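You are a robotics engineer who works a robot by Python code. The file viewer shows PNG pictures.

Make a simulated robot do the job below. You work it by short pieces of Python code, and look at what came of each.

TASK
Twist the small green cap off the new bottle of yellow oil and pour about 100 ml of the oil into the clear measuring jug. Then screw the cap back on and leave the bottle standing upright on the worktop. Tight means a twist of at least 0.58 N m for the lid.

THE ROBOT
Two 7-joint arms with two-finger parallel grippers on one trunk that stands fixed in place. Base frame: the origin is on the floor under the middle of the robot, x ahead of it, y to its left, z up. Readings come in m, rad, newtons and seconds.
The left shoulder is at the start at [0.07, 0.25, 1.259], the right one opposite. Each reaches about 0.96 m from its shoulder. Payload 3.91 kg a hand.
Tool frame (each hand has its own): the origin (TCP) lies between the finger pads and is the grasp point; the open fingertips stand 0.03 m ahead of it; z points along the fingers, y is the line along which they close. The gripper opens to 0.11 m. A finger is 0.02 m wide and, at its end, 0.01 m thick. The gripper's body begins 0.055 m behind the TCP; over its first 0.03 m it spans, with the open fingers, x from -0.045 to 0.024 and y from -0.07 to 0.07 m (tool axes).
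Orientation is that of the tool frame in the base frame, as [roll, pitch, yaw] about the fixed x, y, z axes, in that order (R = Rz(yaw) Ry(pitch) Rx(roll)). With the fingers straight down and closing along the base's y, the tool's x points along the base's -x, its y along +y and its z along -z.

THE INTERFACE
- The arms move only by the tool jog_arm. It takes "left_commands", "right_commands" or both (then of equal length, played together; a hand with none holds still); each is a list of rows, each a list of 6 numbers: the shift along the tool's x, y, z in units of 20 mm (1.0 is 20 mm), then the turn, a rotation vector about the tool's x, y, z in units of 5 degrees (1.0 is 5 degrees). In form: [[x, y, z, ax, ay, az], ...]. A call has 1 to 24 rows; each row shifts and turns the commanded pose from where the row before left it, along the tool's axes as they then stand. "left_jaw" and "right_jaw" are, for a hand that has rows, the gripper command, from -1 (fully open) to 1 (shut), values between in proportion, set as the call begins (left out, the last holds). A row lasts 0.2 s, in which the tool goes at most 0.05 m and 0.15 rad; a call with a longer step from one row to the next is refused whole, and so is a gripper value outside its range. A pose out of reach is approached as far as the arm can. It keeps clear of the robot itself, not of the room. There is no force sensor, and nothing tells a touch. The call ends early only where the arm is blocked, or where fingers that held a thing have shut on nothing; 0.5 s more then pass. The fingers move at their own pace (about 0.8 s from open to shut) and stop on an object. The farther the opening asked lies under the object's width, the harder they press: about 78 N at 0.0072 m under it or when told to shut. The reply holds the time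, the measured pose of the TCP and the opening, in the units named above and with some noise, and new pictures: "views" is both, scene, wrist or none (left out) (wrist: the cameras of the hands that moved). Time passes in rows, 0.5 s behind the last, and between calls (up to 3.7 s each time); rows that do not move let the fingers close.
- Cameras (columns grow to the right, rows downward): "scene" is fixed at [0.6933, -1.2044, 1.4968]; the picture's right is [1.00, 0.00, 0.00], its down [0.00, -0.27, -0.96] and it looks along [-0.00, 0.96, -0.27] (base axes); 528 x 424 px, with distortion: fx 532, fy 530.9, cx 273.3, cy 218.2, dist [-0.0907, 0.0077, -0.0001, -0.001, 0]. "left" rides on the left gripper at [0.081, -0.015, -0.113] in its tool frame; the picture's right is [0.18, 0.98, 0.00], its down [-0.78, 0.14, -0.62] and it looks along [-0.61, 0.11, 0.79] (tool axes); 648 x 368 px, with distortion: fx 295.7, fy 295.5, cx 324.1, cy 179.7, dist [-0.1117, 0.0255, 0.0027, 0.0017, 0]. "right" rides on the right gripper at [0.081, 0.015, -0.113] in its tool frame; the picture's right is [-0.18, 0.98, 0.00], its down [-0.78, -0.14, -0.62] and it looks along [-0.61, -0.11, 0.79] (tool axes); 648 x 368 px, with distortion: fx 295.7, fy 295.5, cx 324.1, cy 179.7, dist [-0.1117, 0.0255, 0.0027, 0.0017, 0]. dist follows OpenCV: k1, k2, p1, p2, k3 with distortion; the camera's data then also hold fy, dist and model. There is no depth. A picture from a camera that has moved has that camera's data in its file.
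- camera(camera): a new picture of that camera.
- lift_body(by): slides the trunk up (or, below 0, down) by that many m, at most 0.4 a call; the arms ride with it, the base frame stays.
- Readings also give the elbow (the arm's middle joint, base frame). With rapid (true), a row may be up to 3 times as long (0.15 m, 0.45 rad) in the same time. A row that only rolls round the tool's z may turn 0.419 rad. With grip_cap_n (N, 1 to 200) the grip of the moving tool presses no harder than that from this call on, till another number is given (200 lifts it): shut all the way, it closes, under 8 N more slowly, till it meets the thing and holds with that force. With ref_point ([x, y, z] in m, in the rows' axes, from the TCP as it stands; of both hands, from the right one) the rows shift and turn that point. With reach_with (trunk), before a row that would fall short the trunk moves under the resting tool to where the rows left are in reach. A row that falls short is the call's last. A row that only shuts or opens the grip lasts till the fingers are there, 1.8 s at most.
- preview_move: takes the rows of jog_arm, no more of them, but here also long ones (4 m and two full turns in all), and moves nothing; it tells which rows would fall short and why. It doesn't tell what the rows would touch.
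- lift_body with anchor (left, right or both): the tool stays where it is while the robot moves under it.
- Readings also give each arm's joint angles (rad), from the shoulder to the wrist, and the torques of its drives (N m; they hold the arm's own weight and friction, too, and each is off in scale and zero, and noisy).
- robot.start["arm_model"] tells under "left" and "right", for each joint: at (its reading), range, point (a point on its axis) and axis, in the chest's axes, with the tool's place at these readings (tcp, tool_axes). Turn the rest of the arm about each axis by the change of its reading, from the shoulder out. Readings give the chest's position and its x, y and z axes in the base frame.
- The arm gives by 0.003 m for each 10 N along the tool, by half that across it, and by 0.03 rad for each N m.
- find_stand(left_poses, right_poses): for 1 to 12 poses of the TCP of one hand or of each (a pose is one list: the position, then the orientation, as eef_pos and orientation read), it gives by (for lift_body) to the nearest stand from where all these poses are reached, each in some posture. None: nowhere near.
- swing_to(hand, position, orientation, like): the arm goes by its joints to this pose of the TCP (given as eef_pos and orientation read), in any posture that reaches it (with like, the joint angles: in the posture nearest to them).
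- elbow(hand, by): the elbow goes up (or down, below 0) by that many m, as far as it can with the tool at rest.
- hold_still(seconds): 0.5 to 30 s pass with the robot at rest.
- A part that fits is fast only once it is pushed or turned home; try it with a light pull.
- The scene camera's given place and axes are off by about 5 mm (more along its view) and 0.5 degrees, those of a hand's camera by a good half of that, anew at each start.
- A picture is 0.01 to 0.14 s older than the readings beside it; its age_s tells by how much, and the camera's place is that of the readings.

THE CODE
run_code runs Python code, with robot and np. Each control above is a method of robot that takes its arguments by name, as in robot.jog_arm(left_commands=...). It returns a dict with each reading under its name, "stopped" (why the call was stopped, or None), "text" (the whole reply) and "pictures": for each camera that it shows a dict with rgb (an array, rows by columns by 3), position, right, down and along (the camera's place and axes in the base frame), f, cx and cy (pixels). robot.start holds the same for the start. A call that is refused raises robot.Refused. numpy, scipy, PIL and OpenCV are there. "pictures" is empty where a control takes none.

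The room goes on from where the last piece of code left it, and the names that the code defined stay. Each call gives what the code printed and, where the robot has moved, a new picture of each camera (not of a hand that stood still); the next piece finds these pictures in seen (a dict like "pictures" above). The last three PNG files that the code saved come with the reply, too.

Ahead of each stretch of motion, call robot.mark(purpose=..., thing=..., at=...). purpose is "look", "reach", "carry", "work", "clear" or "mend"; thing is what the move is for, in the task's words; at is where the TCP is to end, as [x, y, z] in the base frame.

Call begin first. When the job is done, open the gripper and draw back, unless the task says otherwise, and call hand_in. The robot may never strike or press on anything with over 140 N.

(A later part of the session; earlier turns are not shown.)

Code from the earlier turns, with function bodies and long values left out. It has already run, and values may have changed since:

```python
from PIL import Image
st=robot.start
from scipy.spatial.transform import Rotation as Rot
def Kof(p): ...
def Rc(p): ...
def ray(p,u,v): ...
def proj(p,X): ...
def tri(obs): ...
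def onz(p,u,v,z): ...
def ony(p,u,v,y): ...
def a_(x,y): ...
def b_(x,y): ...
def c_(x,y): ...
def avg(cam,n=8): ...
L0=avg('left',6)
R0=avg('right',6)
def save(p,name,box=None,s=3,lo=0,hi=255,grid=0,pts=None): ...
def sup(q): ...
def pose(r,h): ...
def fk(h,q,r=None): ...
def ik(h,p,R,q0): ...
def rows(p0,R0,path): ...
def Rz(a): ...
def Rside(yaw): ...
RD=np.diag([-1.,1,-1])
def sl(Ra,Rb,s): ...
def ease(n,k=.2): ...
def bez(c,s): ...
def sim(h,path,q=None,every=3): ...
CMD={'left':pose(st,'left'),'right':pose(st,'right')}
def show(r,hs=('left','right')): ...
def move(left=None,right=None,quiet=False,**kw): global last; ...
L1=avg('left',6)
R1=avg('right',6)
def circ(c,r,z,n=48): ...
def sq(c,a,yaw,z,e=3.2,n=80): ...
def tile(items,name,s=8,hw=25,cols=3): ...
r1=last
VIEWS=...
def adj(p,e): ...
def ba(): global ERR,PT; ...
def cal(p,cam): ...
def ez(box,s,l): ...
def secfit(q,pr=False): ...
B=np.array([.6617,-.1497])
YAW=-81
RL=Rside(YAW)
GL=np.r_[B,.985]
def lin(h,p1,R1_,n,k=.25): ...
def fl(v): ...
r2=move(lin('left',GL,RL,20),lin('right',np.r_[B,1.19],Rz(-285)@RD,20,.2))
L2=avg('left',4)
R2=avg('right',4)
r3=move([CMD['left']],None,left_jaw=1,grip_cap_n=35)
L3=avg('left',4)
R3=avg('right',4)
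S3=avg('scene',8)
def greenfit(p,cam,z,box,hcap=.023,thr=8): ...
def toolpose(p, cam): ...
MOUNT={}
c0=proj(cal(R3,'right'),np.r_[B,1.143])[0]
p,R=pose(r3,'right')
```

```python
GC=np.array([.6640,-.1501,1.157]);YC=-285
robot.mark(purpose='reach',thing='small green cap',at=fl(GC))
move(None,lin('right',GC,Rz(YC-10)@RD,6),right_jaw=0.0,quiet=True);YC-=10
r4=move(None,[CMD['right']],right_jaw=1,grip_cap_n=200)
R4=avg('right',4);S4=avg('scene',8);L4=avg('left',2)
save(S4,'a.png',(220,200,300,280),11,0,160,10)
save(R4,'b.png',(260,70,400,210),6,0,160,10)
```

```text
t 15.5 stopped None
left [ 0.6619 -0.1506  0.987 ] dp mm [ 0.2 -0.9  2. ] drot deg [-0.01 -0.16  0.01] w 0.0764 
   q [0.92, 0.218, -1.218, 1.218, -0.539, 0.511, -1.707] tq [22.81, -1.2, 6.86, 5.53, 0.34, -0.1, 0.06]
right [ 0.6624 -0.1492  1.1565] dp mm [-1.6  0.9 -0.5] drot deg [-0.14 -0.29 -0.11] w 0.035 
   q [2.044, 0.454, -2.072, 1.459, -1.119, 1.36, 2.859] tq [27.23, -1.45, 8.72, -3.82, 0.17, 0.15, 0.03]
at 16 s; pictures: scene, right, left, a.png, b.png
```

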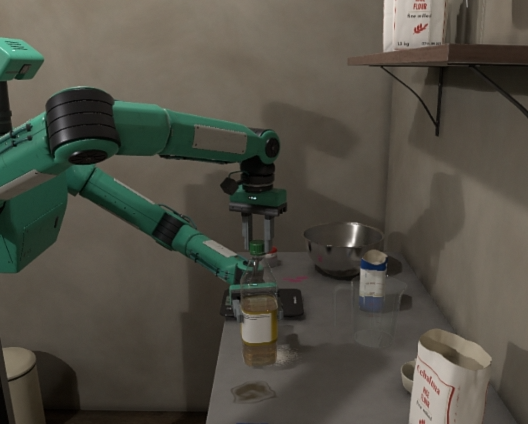

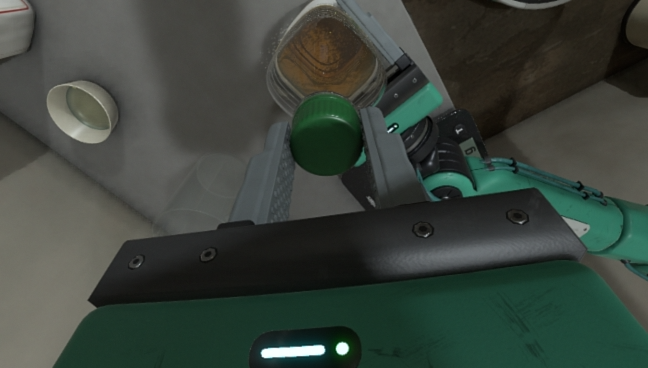

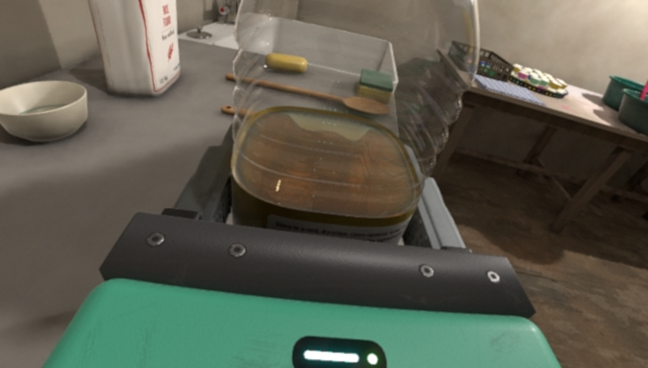

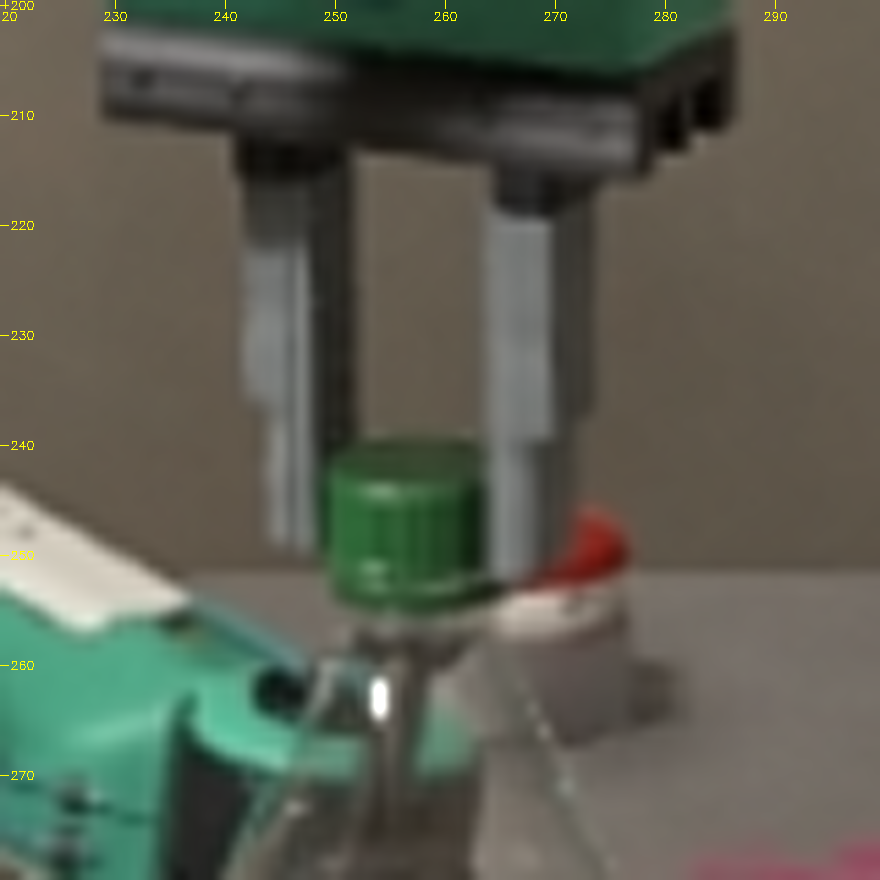

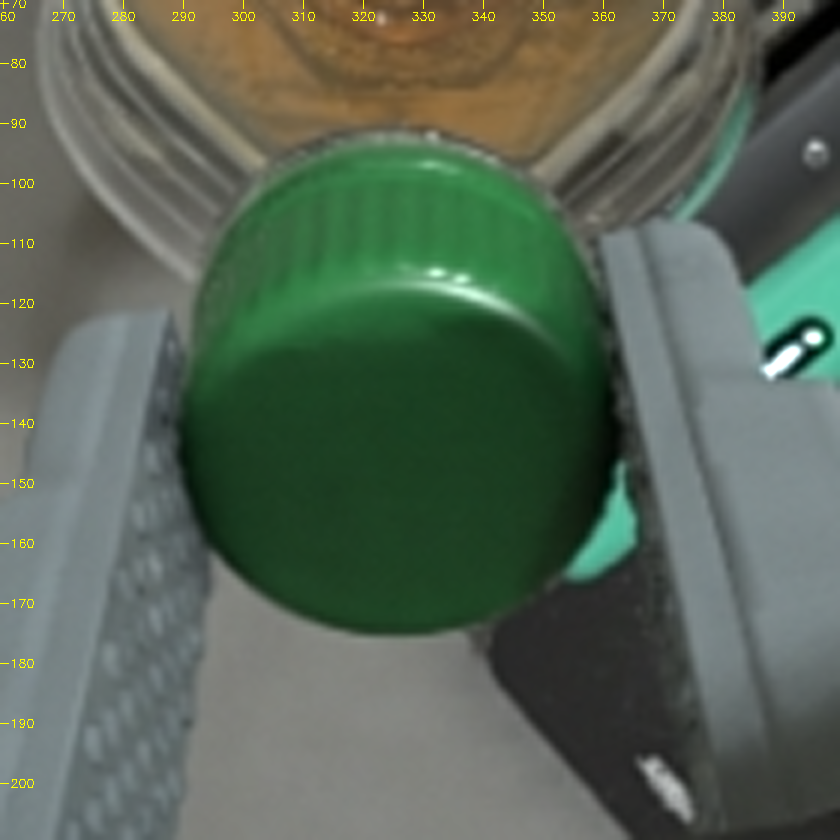

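```python
PITCH=.003
def twist(deg,n,dz=None,k=.2):
    p0,R0_=CMD['right'];dz=PITCH*deg/360 if dz is None else dz
    return [(p0+np.array([0,0,dz*s]),Rz(deg*s)@R0_) for s in ease(n,k)]
robot.mark(purpose='work',thing='small green cap',at=fl(GC))
r5=move(None,twist(120,18));YC+=120
R5=avg('right',4);S5=avg('scene',8);L5=avg('left',2)
save(S5,'a.png',(220,200,300,280),11,0,160,10)
save(R5,'b.png',(260,70,400,210),6,0,160,10)
```

```text
t 19.6 stopped None
left [ 0.6639 -0.1488  0.9862] dp mm [2.2 0.9 1.2] drot deg [-0.08 -0.14  0.24] w 0.0764 
   q [0.92, 0.218, -1.218, 1.218, -0.539, 0.51, -1.707] tq [21.08, -1.32, 4.57, 6.5, 0.11, 0.47, 0.1]
right [ 0.6618 -0.15    1.1587] dp mm [-2.2  0.1  0.7] drot deg [0.18 0.25 0.16] w 0.035 
   q [1.911, 0.504, -1.855, 1.456, -1.262, 1.492, 0.808] tq [27.59, -1.31, 9.67, -3.79, -0.4, -0.36, -0.01]
at 20 s; pictures: scene, right, left, a.png, b.png
```

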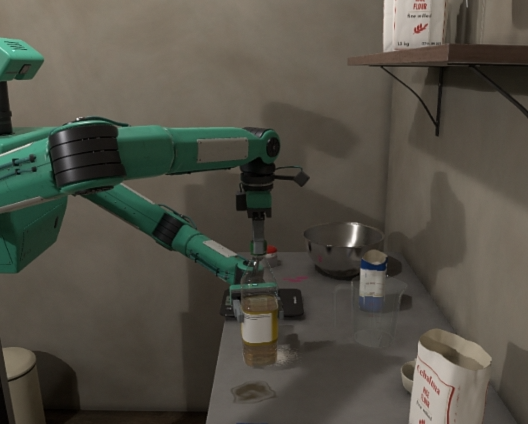

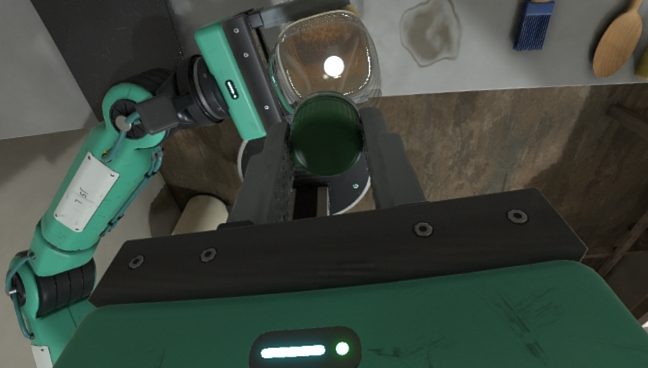

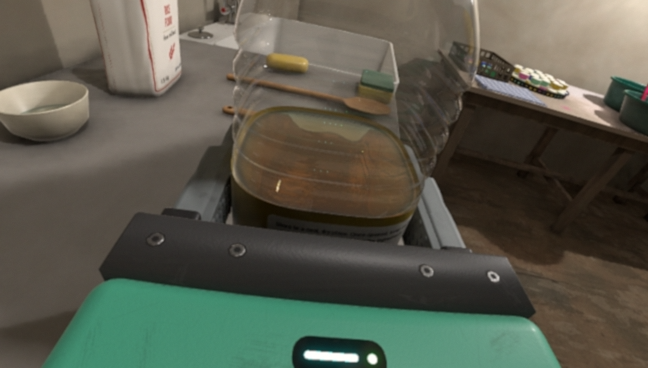

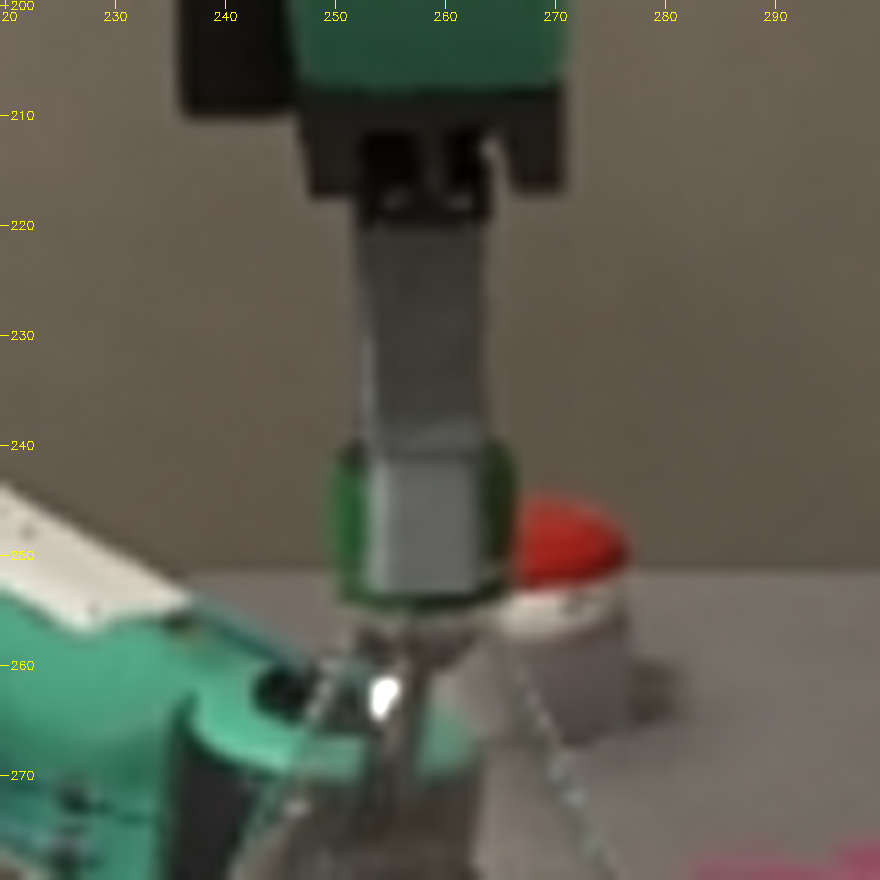

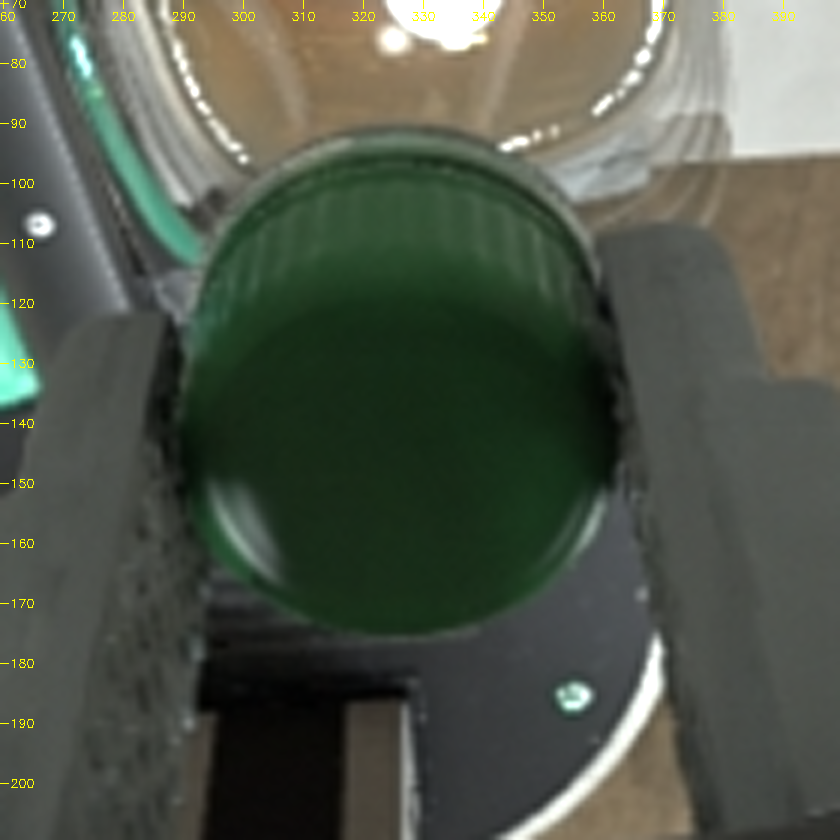

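```python
r6=move(None,twist(210,16));YC+=210
R6=avg('right',4);S6=avg('scene',8);L6=avg('left',2)
r7=move(None,lin('right',CMD['right'][0]+[0,0,.004],CMD['right'][1],3))
R7=avg('right',4);S7=avg('scene',8);L7=avg('left',2)
def tile(items,name,s=8,hw=25,cols=3,lo=None,hi=None):
    ims=[]
    for p,u,v in items:
        u=int(np.clip(u,hw,p['rgb'].shape[1]-hw));v=int(np.clip(v,hw,p['rgb'].shape[0]-hw))
        sub=p['rgb'][v-hw:v+hw,u-hw:u+hw]
        save(p,name,(u-hw,v-hw,u+hw,v+hw),s,float(sub.min()) if lo is None else lo,float(sub.max()) if hi is None else hi,10);ims.append(np.array(Image.open(name)))
    while len(ims)%cols: ims.append(ims[0]*0)
    Image.fromarray(np.vstack([np.hstack(ims[i:i+cols]) for i in range(0,len(ims),cols)])).save(name)
tile([(S4,258,250),(S6,258,250),(S7,258,250)],'a.png',11,20,3,0,150)
tile([(R4,326,130),(R6,326,130),(R7,326,130)],'b.png',4,55,3,0,150)
```

```text
t 23.0 stopped None
left [ 0.6635 -0.1488  0.9863] dp mm [1.8 0.9 1.3] drot deg [ 0.01 -0.04  0.08] w 0.0764 
   q [0.92, 0.218, -1.218, 1.218, -0.541, 0.51, -1.707] tq [20.6, -2.23, 5.61, 5.32, 0.2, 0.49, 0.0]
right [ 0.6633 -0.1491  1.1607] dp mm [-0.7  1.   1. ] drot deg [ 0.32  0.3  -0.02] w 0.035 
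   q [1.77, 0.525, -1.632, 1.449, -1.401, 1.625, -2.829] tq [27.57, 0.35, 9.67, -2.13, -0.19, 0.24, 0.03]
t 24.5 stopped None
left [ 0.6635 -0.1487  0.9862] dp mm [1.8 1.  1.2] drot deg [-0.01 -0.04  0.18] w 0.0764 
   q [0.92, 0.218, -1.218, 1.218, -0.541, 0.511, -1.707] tq [20.27, -2.03, 5.9, 5.34, 0.25, 0.3, -0.13]
right [ 0.6631 -0.1487  1.1634] dp mm [-0.9  1.4 -0.3] drot deg [ 0.3   0.14 -0.19] w 0.035 
   q [1.775, 0.52, -1.63, 1.445, -1.4, 1.632, -2.824] tq [27.52, -0.84, 9.6, -2.25, -0.12, 0.11, 0.07]
at 25 s; pictures: scene, right, left, a.png, b.png
```

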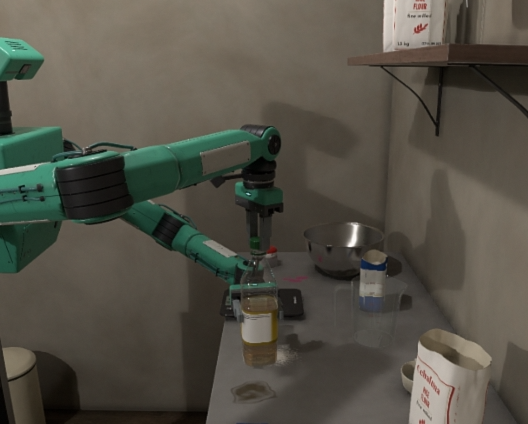

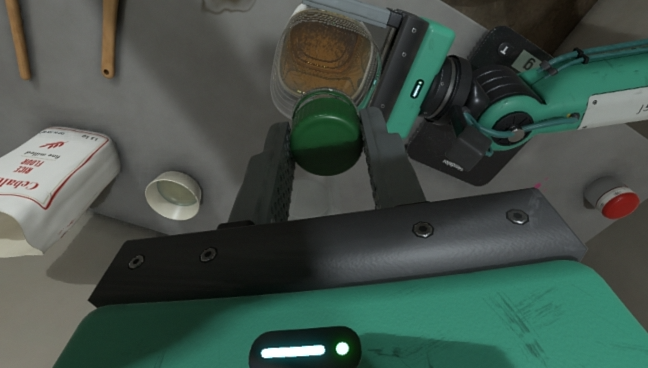

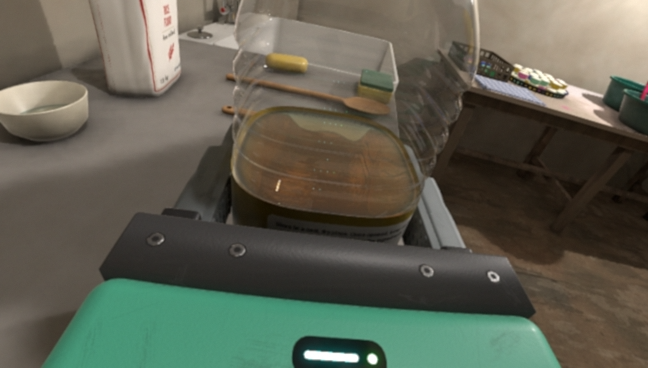

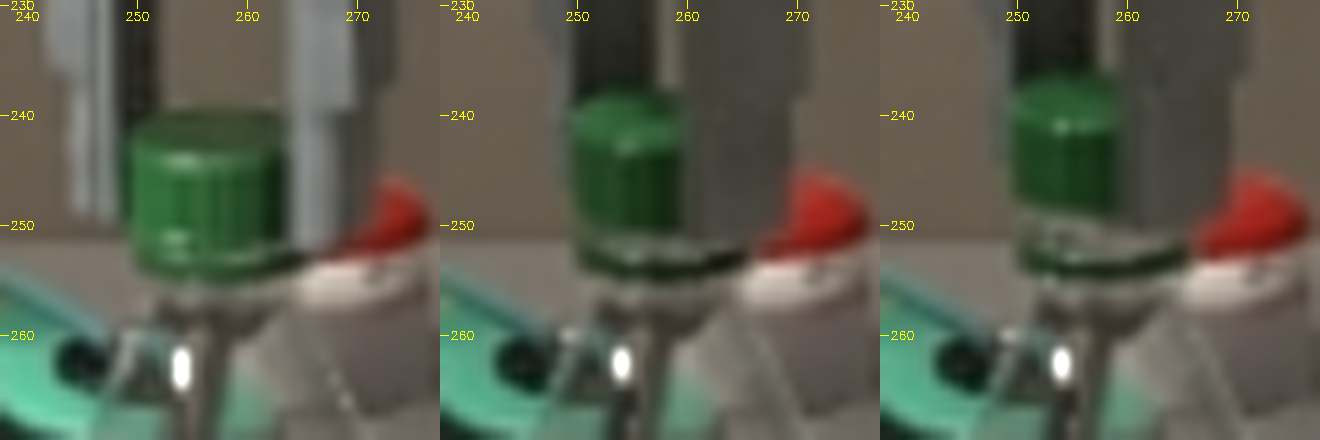

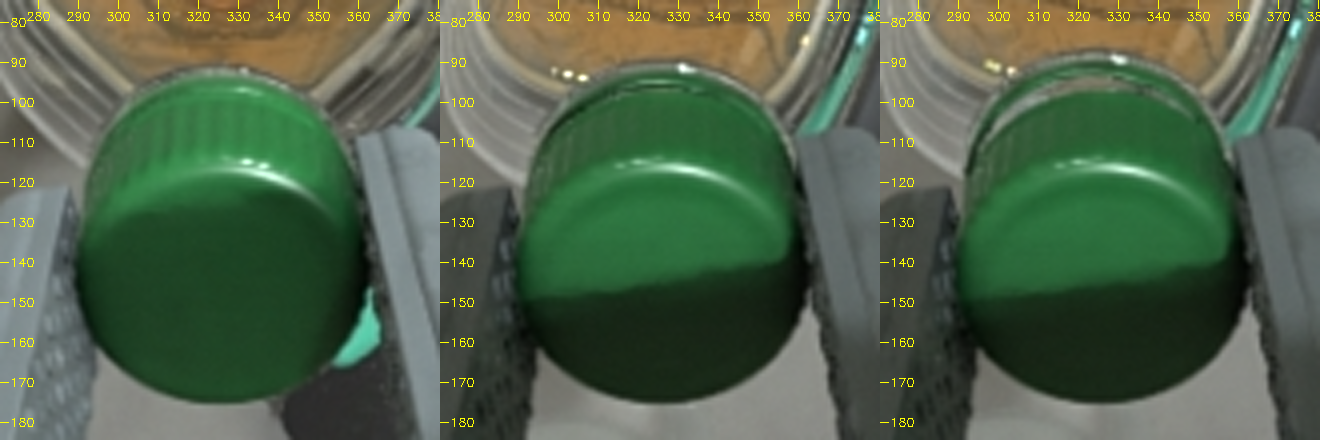

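```python
CAP_OFF=(CMD['right'][0]-[0,0,.004],CMD['right'][1].copy());LHOME=(CMD['left'][0].copy(),CMD['left'][1].copy())
J=np.array([.934,-.0675])
def Ry(a): return Rot.from_euler('y',a,degrees=True).as_matrix()
def camat(p,R,cam='right'):
    q=dict(R0 if cam=='right' else L0);Rm,tm=MOUNT[cam];q['position']=p+R@tm;q['right'],q['down'],q['along']=(R@Rm).T;return cal(q,cam)
PARK=(np.array([.775,-.30,1.06]),Rz(17)@Ry(-35)@RD)
c=camat(*PARK);print(c['position'])
save(R7,'a.png',None,2,0,200,50,np.r_[proj(c,circ(J,.047,.873)),proj(c,circ(J,.056,1.01)),proj(c,circ(J,.005,1.07))])
p0,R0_=CMD['right']
up=p0+[0,0,.03]
pathR=[(p0+(up-p0)*s,R0_) for s in (.1,.35,.67,1)]+[(bez([up,up+[0,0,.03],[.72,-.31,1.22],PARK[0]],s),sl(R0_,PARK[1],s**1.5)) for s in ease(14)]
sim('right',pathR);print(robot.preview_move(right_commands=rows(p0,R0_,pathR))['text'])
# bottle model
g=.001
xs=np.arange(-.04,.04,g)+g/2;hs=np.arange(0.002,.272,g)+g/2
X,Y,H=np.meshgrid(xs,xs,hs,indexing='ij')
a=np.interp(H,[0,.012,.186,.243,.272],[.033,.0385,.0385,.0135,.0135]);e=np.interp(H,[0,.186,.243],[3.1,3.1,2])
m=(abs(X/a)**e+abs(Y/a)**e)<1;BX,BH=X[m],H[m];V0=(BH<.132).sum()*1e-3;print('cap',m.sum()*1e-3,'V0',V0)
def Vth(th):
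    t=np.radians(th);return ((BH-.272)*np.cos(t)-(BX-.0135)*np.sin(t)<0).sum()*1e-3
print([(t,round(Vth(t))) for t in range(68,86)])
```

```text
[ 0.6556 -0.3237  1.1054]
0 [ 0.664 -0.15   1.167] [ 1.77  0.52 -1.63  1.43 -1.4   1.63 -2.84] elb [ 0.42 -0.43  1.33] 0.0
3 [ 0.664 -0.15   1.194] [ 1.81  0.51 -1.62  1.41 -1.38  1.67 -2.85] elb [ 0.42 -0.43  1.34] 0.0
6 [ 0.667 -0.159  1.204] [ 1.82  0.53 -1.61  1.41 -1.39  1.66 -2.85] elb [ 0.42 -0.43  1.35] 0.0
9 [ 0.688 -0.208  1.205] [ 1.81  0.64 -1.6   1.44 -1.46  1.56 -2.86] elb [ 0.39 -0.47  1.34] 0.0
12 [ 0.724 -0.268  1.17 ] [ 1.74  0.77 -1.6   1.46 -1.57  1.35 -2.88] elb [ 0.37 -0.51  1.31] 0.0
15 [ 0.764 -0.3    1.089] [ 1.58  0.83 -1.62  1.45 -1.75  1.01 -2.79] elb [ 0.36 -0.53  1.26] 0.0
17 [ 0.775 -0.3    1.06 ] [ 1.53  0.82 -1.63  1.43 -1.82  0.91 -2.74] elb [ 0.36 -0.53  1.25] 0.0
every row is in reach
cap 1116.864 V0 675.016
[(68, 1047), (69, 1037), (70, 1027), (71, 1015), (72, 1001), (73, 986), (74, 968), (75, 948), (76, 926), (77, 898), (78, 867), (79, 830), (80, 788), (81, 743), (82, 696), (83, 650), (84, 603), (85, 556)]
at 25 s; pictures: scene, a.png
```

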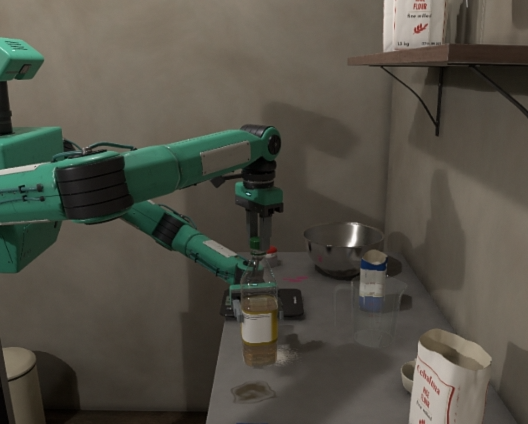

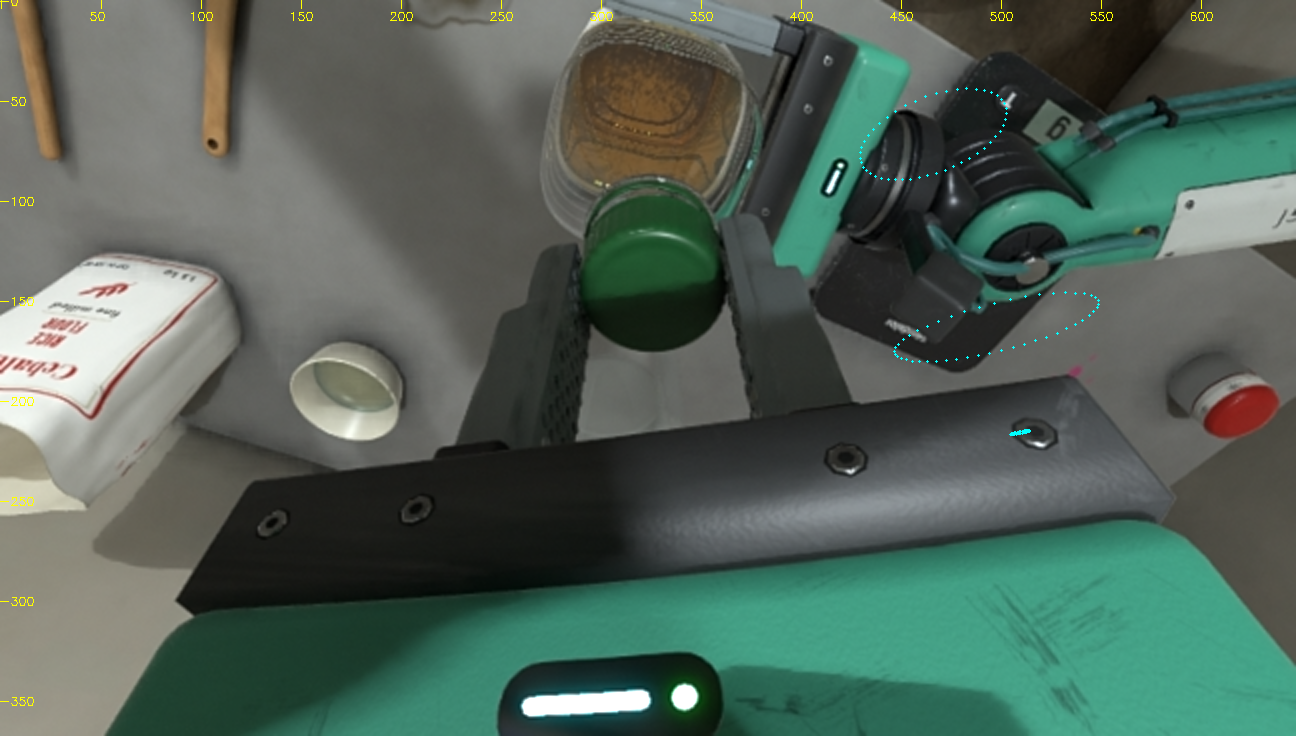

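```python
PARK=(np.array([.79,-.30,1.07]),Rz(19)@Ry(-43)@RD)
pathR=[(p0+(up-p0)*s,R0_) for s in (.1,.35,.67,1)]+[(bez([up,up+[0,0,.04],[.72,-.31,1.22],PARK[0]],s),sl(R0_,PARK[1],s**1.3)) for s in (ease(16)[1:]-ease(16)[0])/(1-ease(16)[0])]
robot.mark(purpose='carry',thing='small green cap',at=fl(PARK[0]))
r8=move(None,pathR)
R8=avg('right',12);S8=avg('scene',12)
c=cal(R8,'right')
save(R8,'a.png',(410,10,600,200),6,40,160,10,np.r_[proj(c,circ(J,.047,.873)),proj(c,circ(J,.056,1.01))])
save(S8,'b.png',(230,230,290,290),14,0,160,10)
```

```text
t 28.9 stopped None
left [ 0.6632 -0.1497  0.987 ] dp mm [1.5 0.  2. ] drot deg [ 0.02 -0.16  0.08] w 0.0764 
   q [0.92, 0.22, -1.218, 1.222, -0.539, 0.51, -1.705] tq [21.27, -2.18, 4.94, 5.85, 0.01, 0.14, -0.06]
right [ 0.7892 -0.3002  1.0713] dp mm [-0.8 -0.2  1.3] drot deg [ 0.3  -0.29  0.01] w 0.035 
   q [1.503, 0.852, -1.585, 1.463, -1.878, 0.78, -2.742] tq [26.74, 1.45, 10.5, -0.38, -0.16, -0.44, 0.0]
at 29 s; pictures: scene, right, left, a.png, b.png
```

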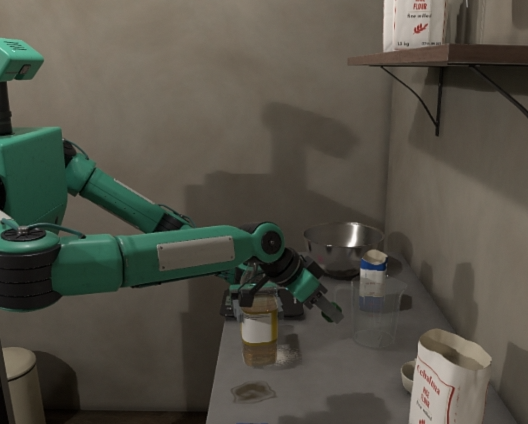

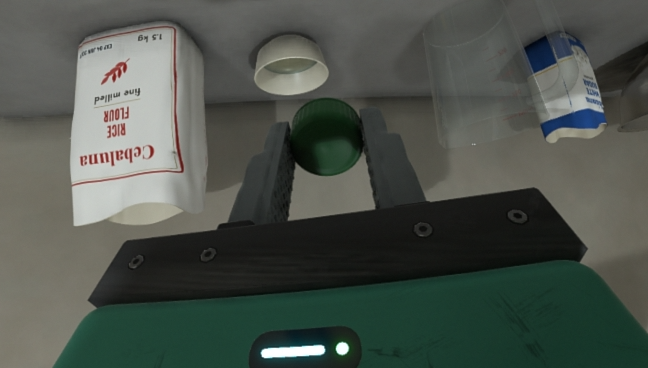

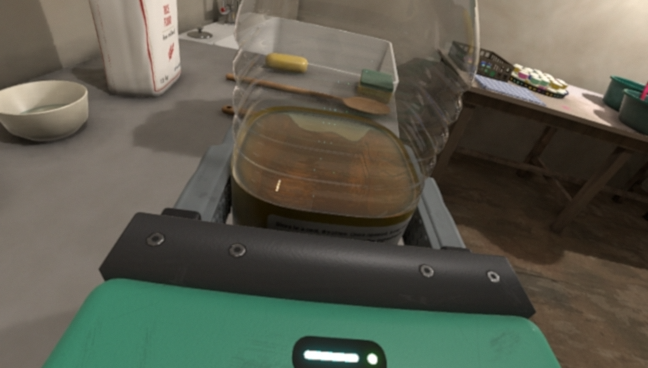

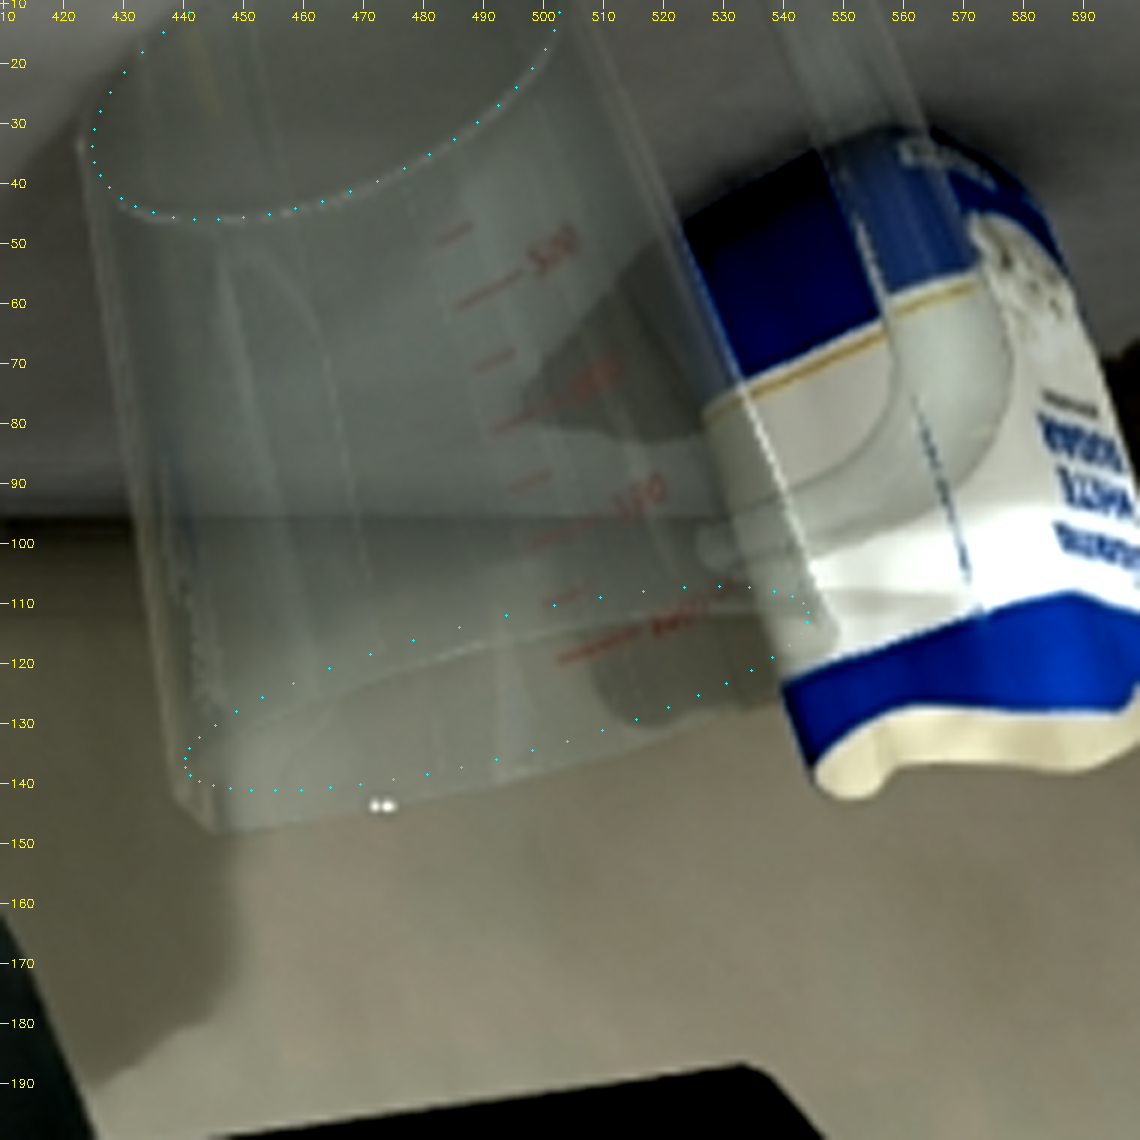

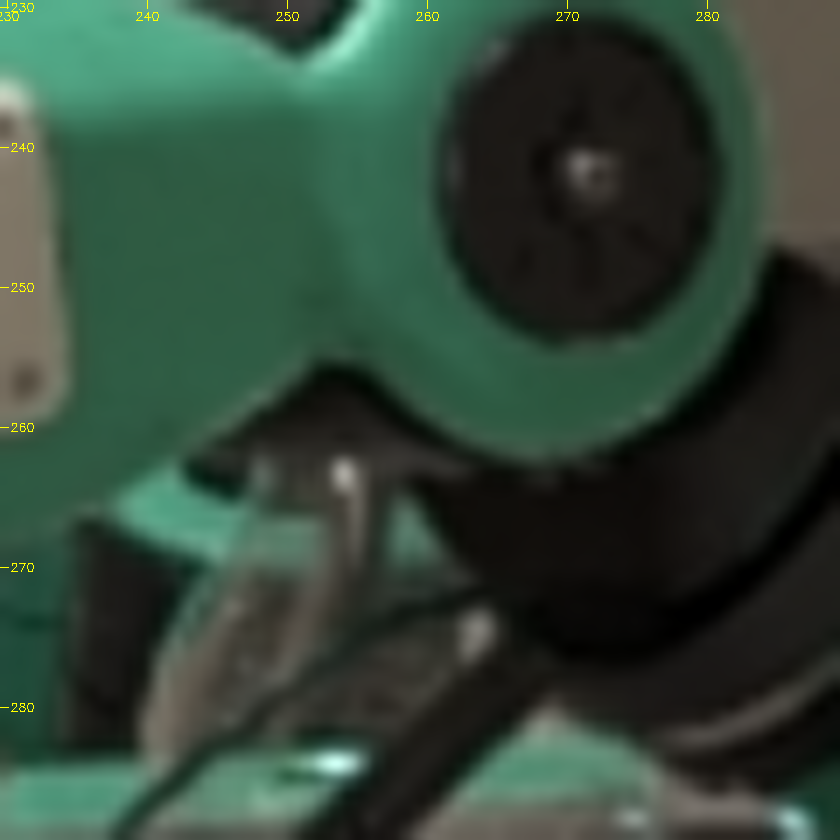

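```python
im=R8['rgb'][35:130,470:545][::-1]
save(im,'a.png',None,11,50,140)
cS=cal(S8,'scene');cR=cal(R8,'right')
tk=ez((410,10),6,[(455,234),(492,289),(495,361),(518,420),(531,483),(565,532),(562,599),(598,647)])
def jr(z): return .047+(z-.873)*(.056-.047)/(1.016-.873)
def hitfar(p,u,v,J=J,near=False):
    o,d=ray(p,u,v);r=.05
    for i in range(10):
        a=d[:2]@d[:2];b=(o[:2]-J)@d[:2];cc=(o[:2]-J)@(o[:2]-J)-r*r;t=(-b+(-1 if near else 1)*np.sqrt(b*b-a*cc))/a;X=o+t*d;r=jr(X[2])
    return X
def vol(z,z0=.873): r0,r1=jr(z0),jr(z);return np.pi*(z-z0)*(r0*r0+r0*r1+r1*r1)/3*1e6
for u,v in tk: X=hitfar(cR,u,v);print(X,round(vol(X[2])))
for uv in [(379,283.3),(378,304),(378,316),(378,322)]: X=hitfar(cS,*uv);print('S',X,round(vol(X[2])))
rimR=ez((410,10),6,[(384,805),(550,770),(680,728),(560,622),(480,648),(380,680),(700,607),(836,635)])
for z in (1.012,1.016,1.02): print(z,[round(np.linalg.norm(onz(cR,u,v,z)[:2]-J),4) for u,v in rimR])
print('handle',tri([(cS,337,287.5),(cR,563,85)]))
save(S8,'b.png',(322,262,422,360),10,50,150,10,np.r_[proj(cS,circ(J,.047,.873)),proj(cS,circ(J,.057,1.016))])
```

```text
[ 0.9525 -0.0229  0.8933] 144
[ 0.9491 -0.0206  0.9092] 263
[ 0.9531 -0.021   0.9246] 383
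[ 0.9525 -0.0198  0.9393] 502
[ 0.9539 -0.0194  0.9536] 622
[ 0.9506 -0.0173  0.9667] 735
[ 0.9551 -0.018   0.9802] 856
[ 0.9512 -0.0157  0.9928] 972
S [ 0.9507 -0.0156  0.9928] 972
S [ 0.9507 -0.0191  0.9393] 502
S [ 0.952  -0.0217  0.9081] 255
S [ 0.9527 -0.023   0.8923] 138
1.012 [np.float64(0.0725), np.float64(0.0721), np.float64(0.0685), np.float64(0.0525), np.float64(0.0471), np.float64(0.0454), np.float64(0.052), np.float64(0.0611)]
1.016 [np.float64(0.0533), np.float64(0.0519), np.float64(0.0517), np.float64(0.0667), np.float64(0.0621), np.float64(0.0598), np.float64(0.0632), np.float64(0.0591)]
1.02 [np.float64(0.0355), np.float64(0.0319), np.float64(0.038), np.float64(0.0812), np.float64(0.0771), np.float64(0.0746), np.float64(0.0759), np.float64(0.0622)]
handle (array([ 0.8423, -0.0643,  1.0037]), [array([-0. , -0.1]), array([-0.2, -0.2])])
at 29 s; pictures: a.png, b.png
```

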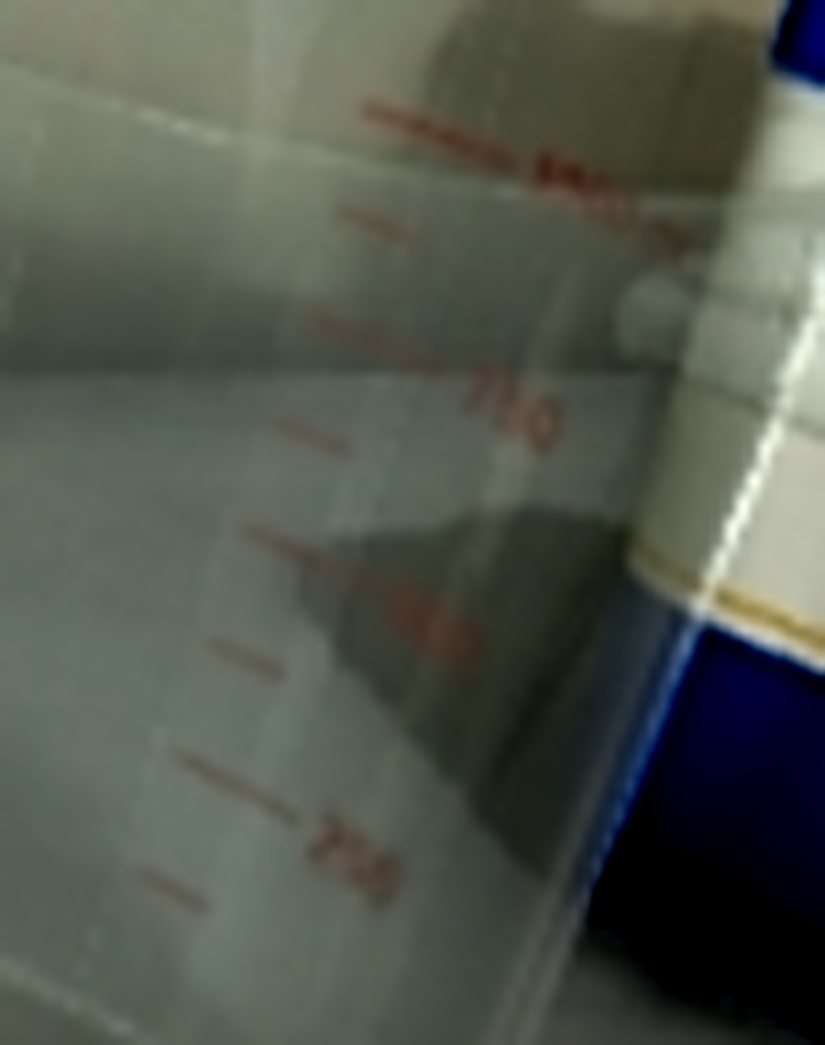

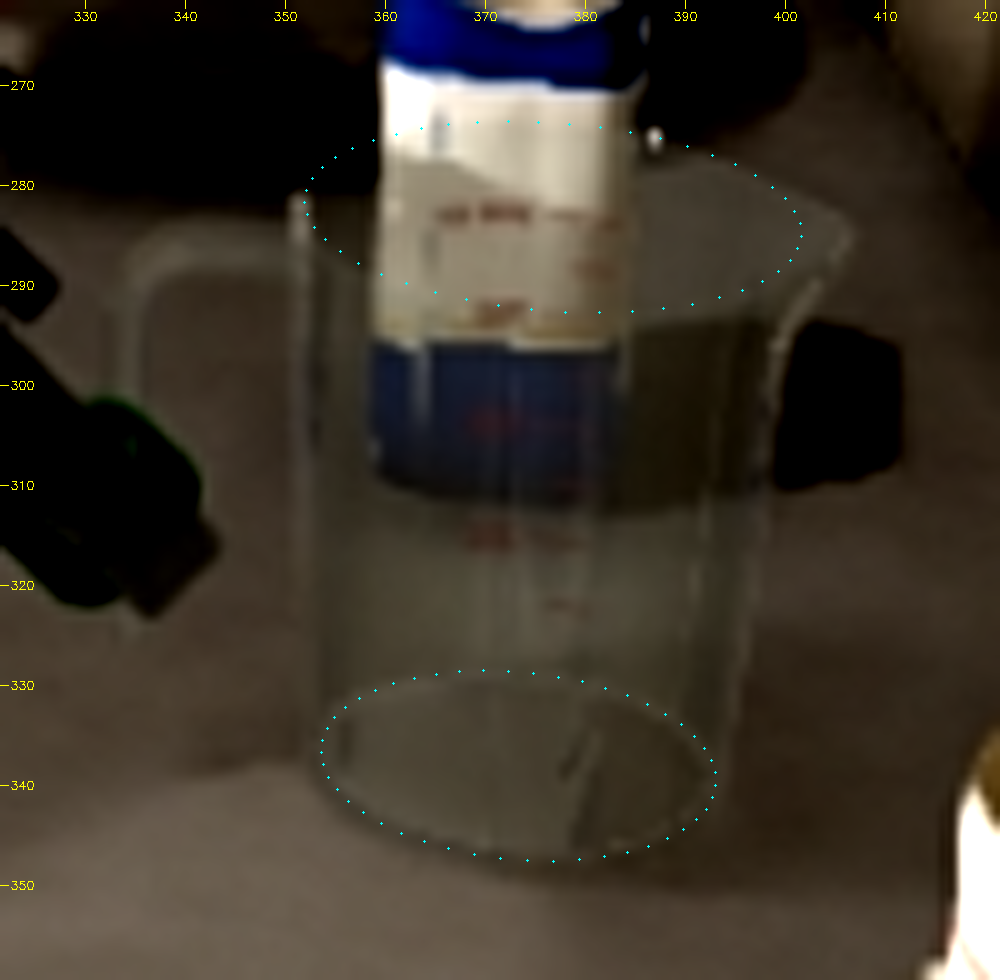

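```python
LM=.156
def pourpose(th,M=None):
    R=RL@Rz(-th)
    if M is None: M=np.array([.927,-.0685,np.interp(th,[70,78,85,90],[1.096,1.084,1.074,1.068])])
    return (M-LM*R[:,0],R)
P1=pourpose(75)
g0=CMD['left'][0]
ss=ease(24,.3)
pathL=[(bez([g0,g0+[0,0,.07],g0+[.03,.02,.075],P1[0]],s),RL@Rz(-75*np.clip((s-.05)/.95,0,1))) for s in ss]
hh=np.linspace(0,.272,60);bp=np.concatenate([sq([0,0],np.interp(h,[0,.186,.243,.272],[.04,.04,.018,.018]),0,h,3.1,24) for h in hh])
bp=np.c_[bp[:,2]-.116,bp[:,0],bp[:,1]]
jp=np.r_[circ(J,.058,1.015),[[x,-.065,1.01] for x in np.linspace(.835,.88,10)],[[.833,-.065,z] for z in np.linspace(.91,1.005,10)]]
from scipy.spatial import cKDTree
T=cKDTree(jp)
print([(round(T.query(p+bp@R.T)[0].min(),3),round((p+bp@R.T)[:,2].min(),3)) for p,R in pathL+[pourpose(t) for t in (78,82,86)]])
pv=robot.preview_move(left_commands=rows(*CMD['left'],pathL[1::2]+[pourpose(82),pourpose(89)]))['text'];print(pv)
if 'every row is in reach' in pv:
    robot.mark(purpose='carry',thing='bottle of yellow oil',at=fl(P1[0]))
    r9=move(pathL)
    R9=avg('right',6);S9=avg('scene',8);L9=avg('left',2)
    p,R=pose(r9,'left');mouth=p+np.c_[np.full(24,LM),circ([0,0],.015,0,24)[:,:2]]@R.T
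    save(S9,'a.png',(290,215,420,355),8,20,170,10,proj(cal(S9,'scene'),mouth))
    save(R9,'b.png',(410,0,648,240),5,20,170,10,proj(cal(R9,'right'),mouth))
```

```text
[(np.float64(0.149), np.float64(0.87)), (np.float64(0.149), np.float64(0.872)), (np.float64(0.149), np.float64(0.877)), (np.float64(0.148), np.float64(0.881)), (np.float64(0.147), np.float64(0.886)), (np.float64(0.146), np.float64(0.892)), (np.float64(0.143), np.float64(0.898)), (np.float64(0.14), np.float64(0.905)), (np.float64(0.136), np.float64(0.911)), (np.float64(0.13), np.float64(0.918)), (np.float64(0.122), np.float64(0.924)), (np.float64(0.114), np.float64(0.93)), (np.float64(0.104), np.float64(0.935)), (np.float64(0.093), np.float64(0.941)), (np.float64(0.081), np.float64(0.947)), (np.float64(0.069), np.float64(0.953)), (np.float64(0.056), np.float64(0.959)), (np.float64(0.044), np.float64(0.964)), (np.float64(0.034), np.float64(0.969)), (np.float64(0.027), np.float64(0.973)), (np.float64(0.021), np.float64(0.976)), (np.float64(0.018), np.float64(0.978)), (np.float64(0.015), np.float64(0.979)), (np.float64(0.015), np.float64(0.979)), (np.float64(0.016), np.float64(0.988)), (np.float64(0.017), np.float64(1.001)), (np.float64(0.018), np.float64(1.014))]
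every row is in reach
t 34.6 stopped None
left [ 0.7784 -0.0923  1.0484] dp mm [ 0.2 -0.2  0.3] drot deg [ 0.14 -0.11 -0.26] w 0.0763 
   q [1.234, 0.185, -1.47, 0.838, -0.07, 0.775, -0.548] tq [31.45, -0.74, 9.84, 3.56, 1.57, 0.55, 0.22]
right [ 0.7896 -0.3003  1.0711] dp mm [-0.4 -0.3  1.1] drot deg [ 0.27 -0.18  0.01] w 0.035 
   q [1.503, 0.853, -1.585, 1.466, -1.881, 0.782, -2.738] tq [25.72, 0.83, 10.31, -0.4, -0.29, -0.49, 0.02]
at 35 s; pictures: scene, left, a.png, b.png
```

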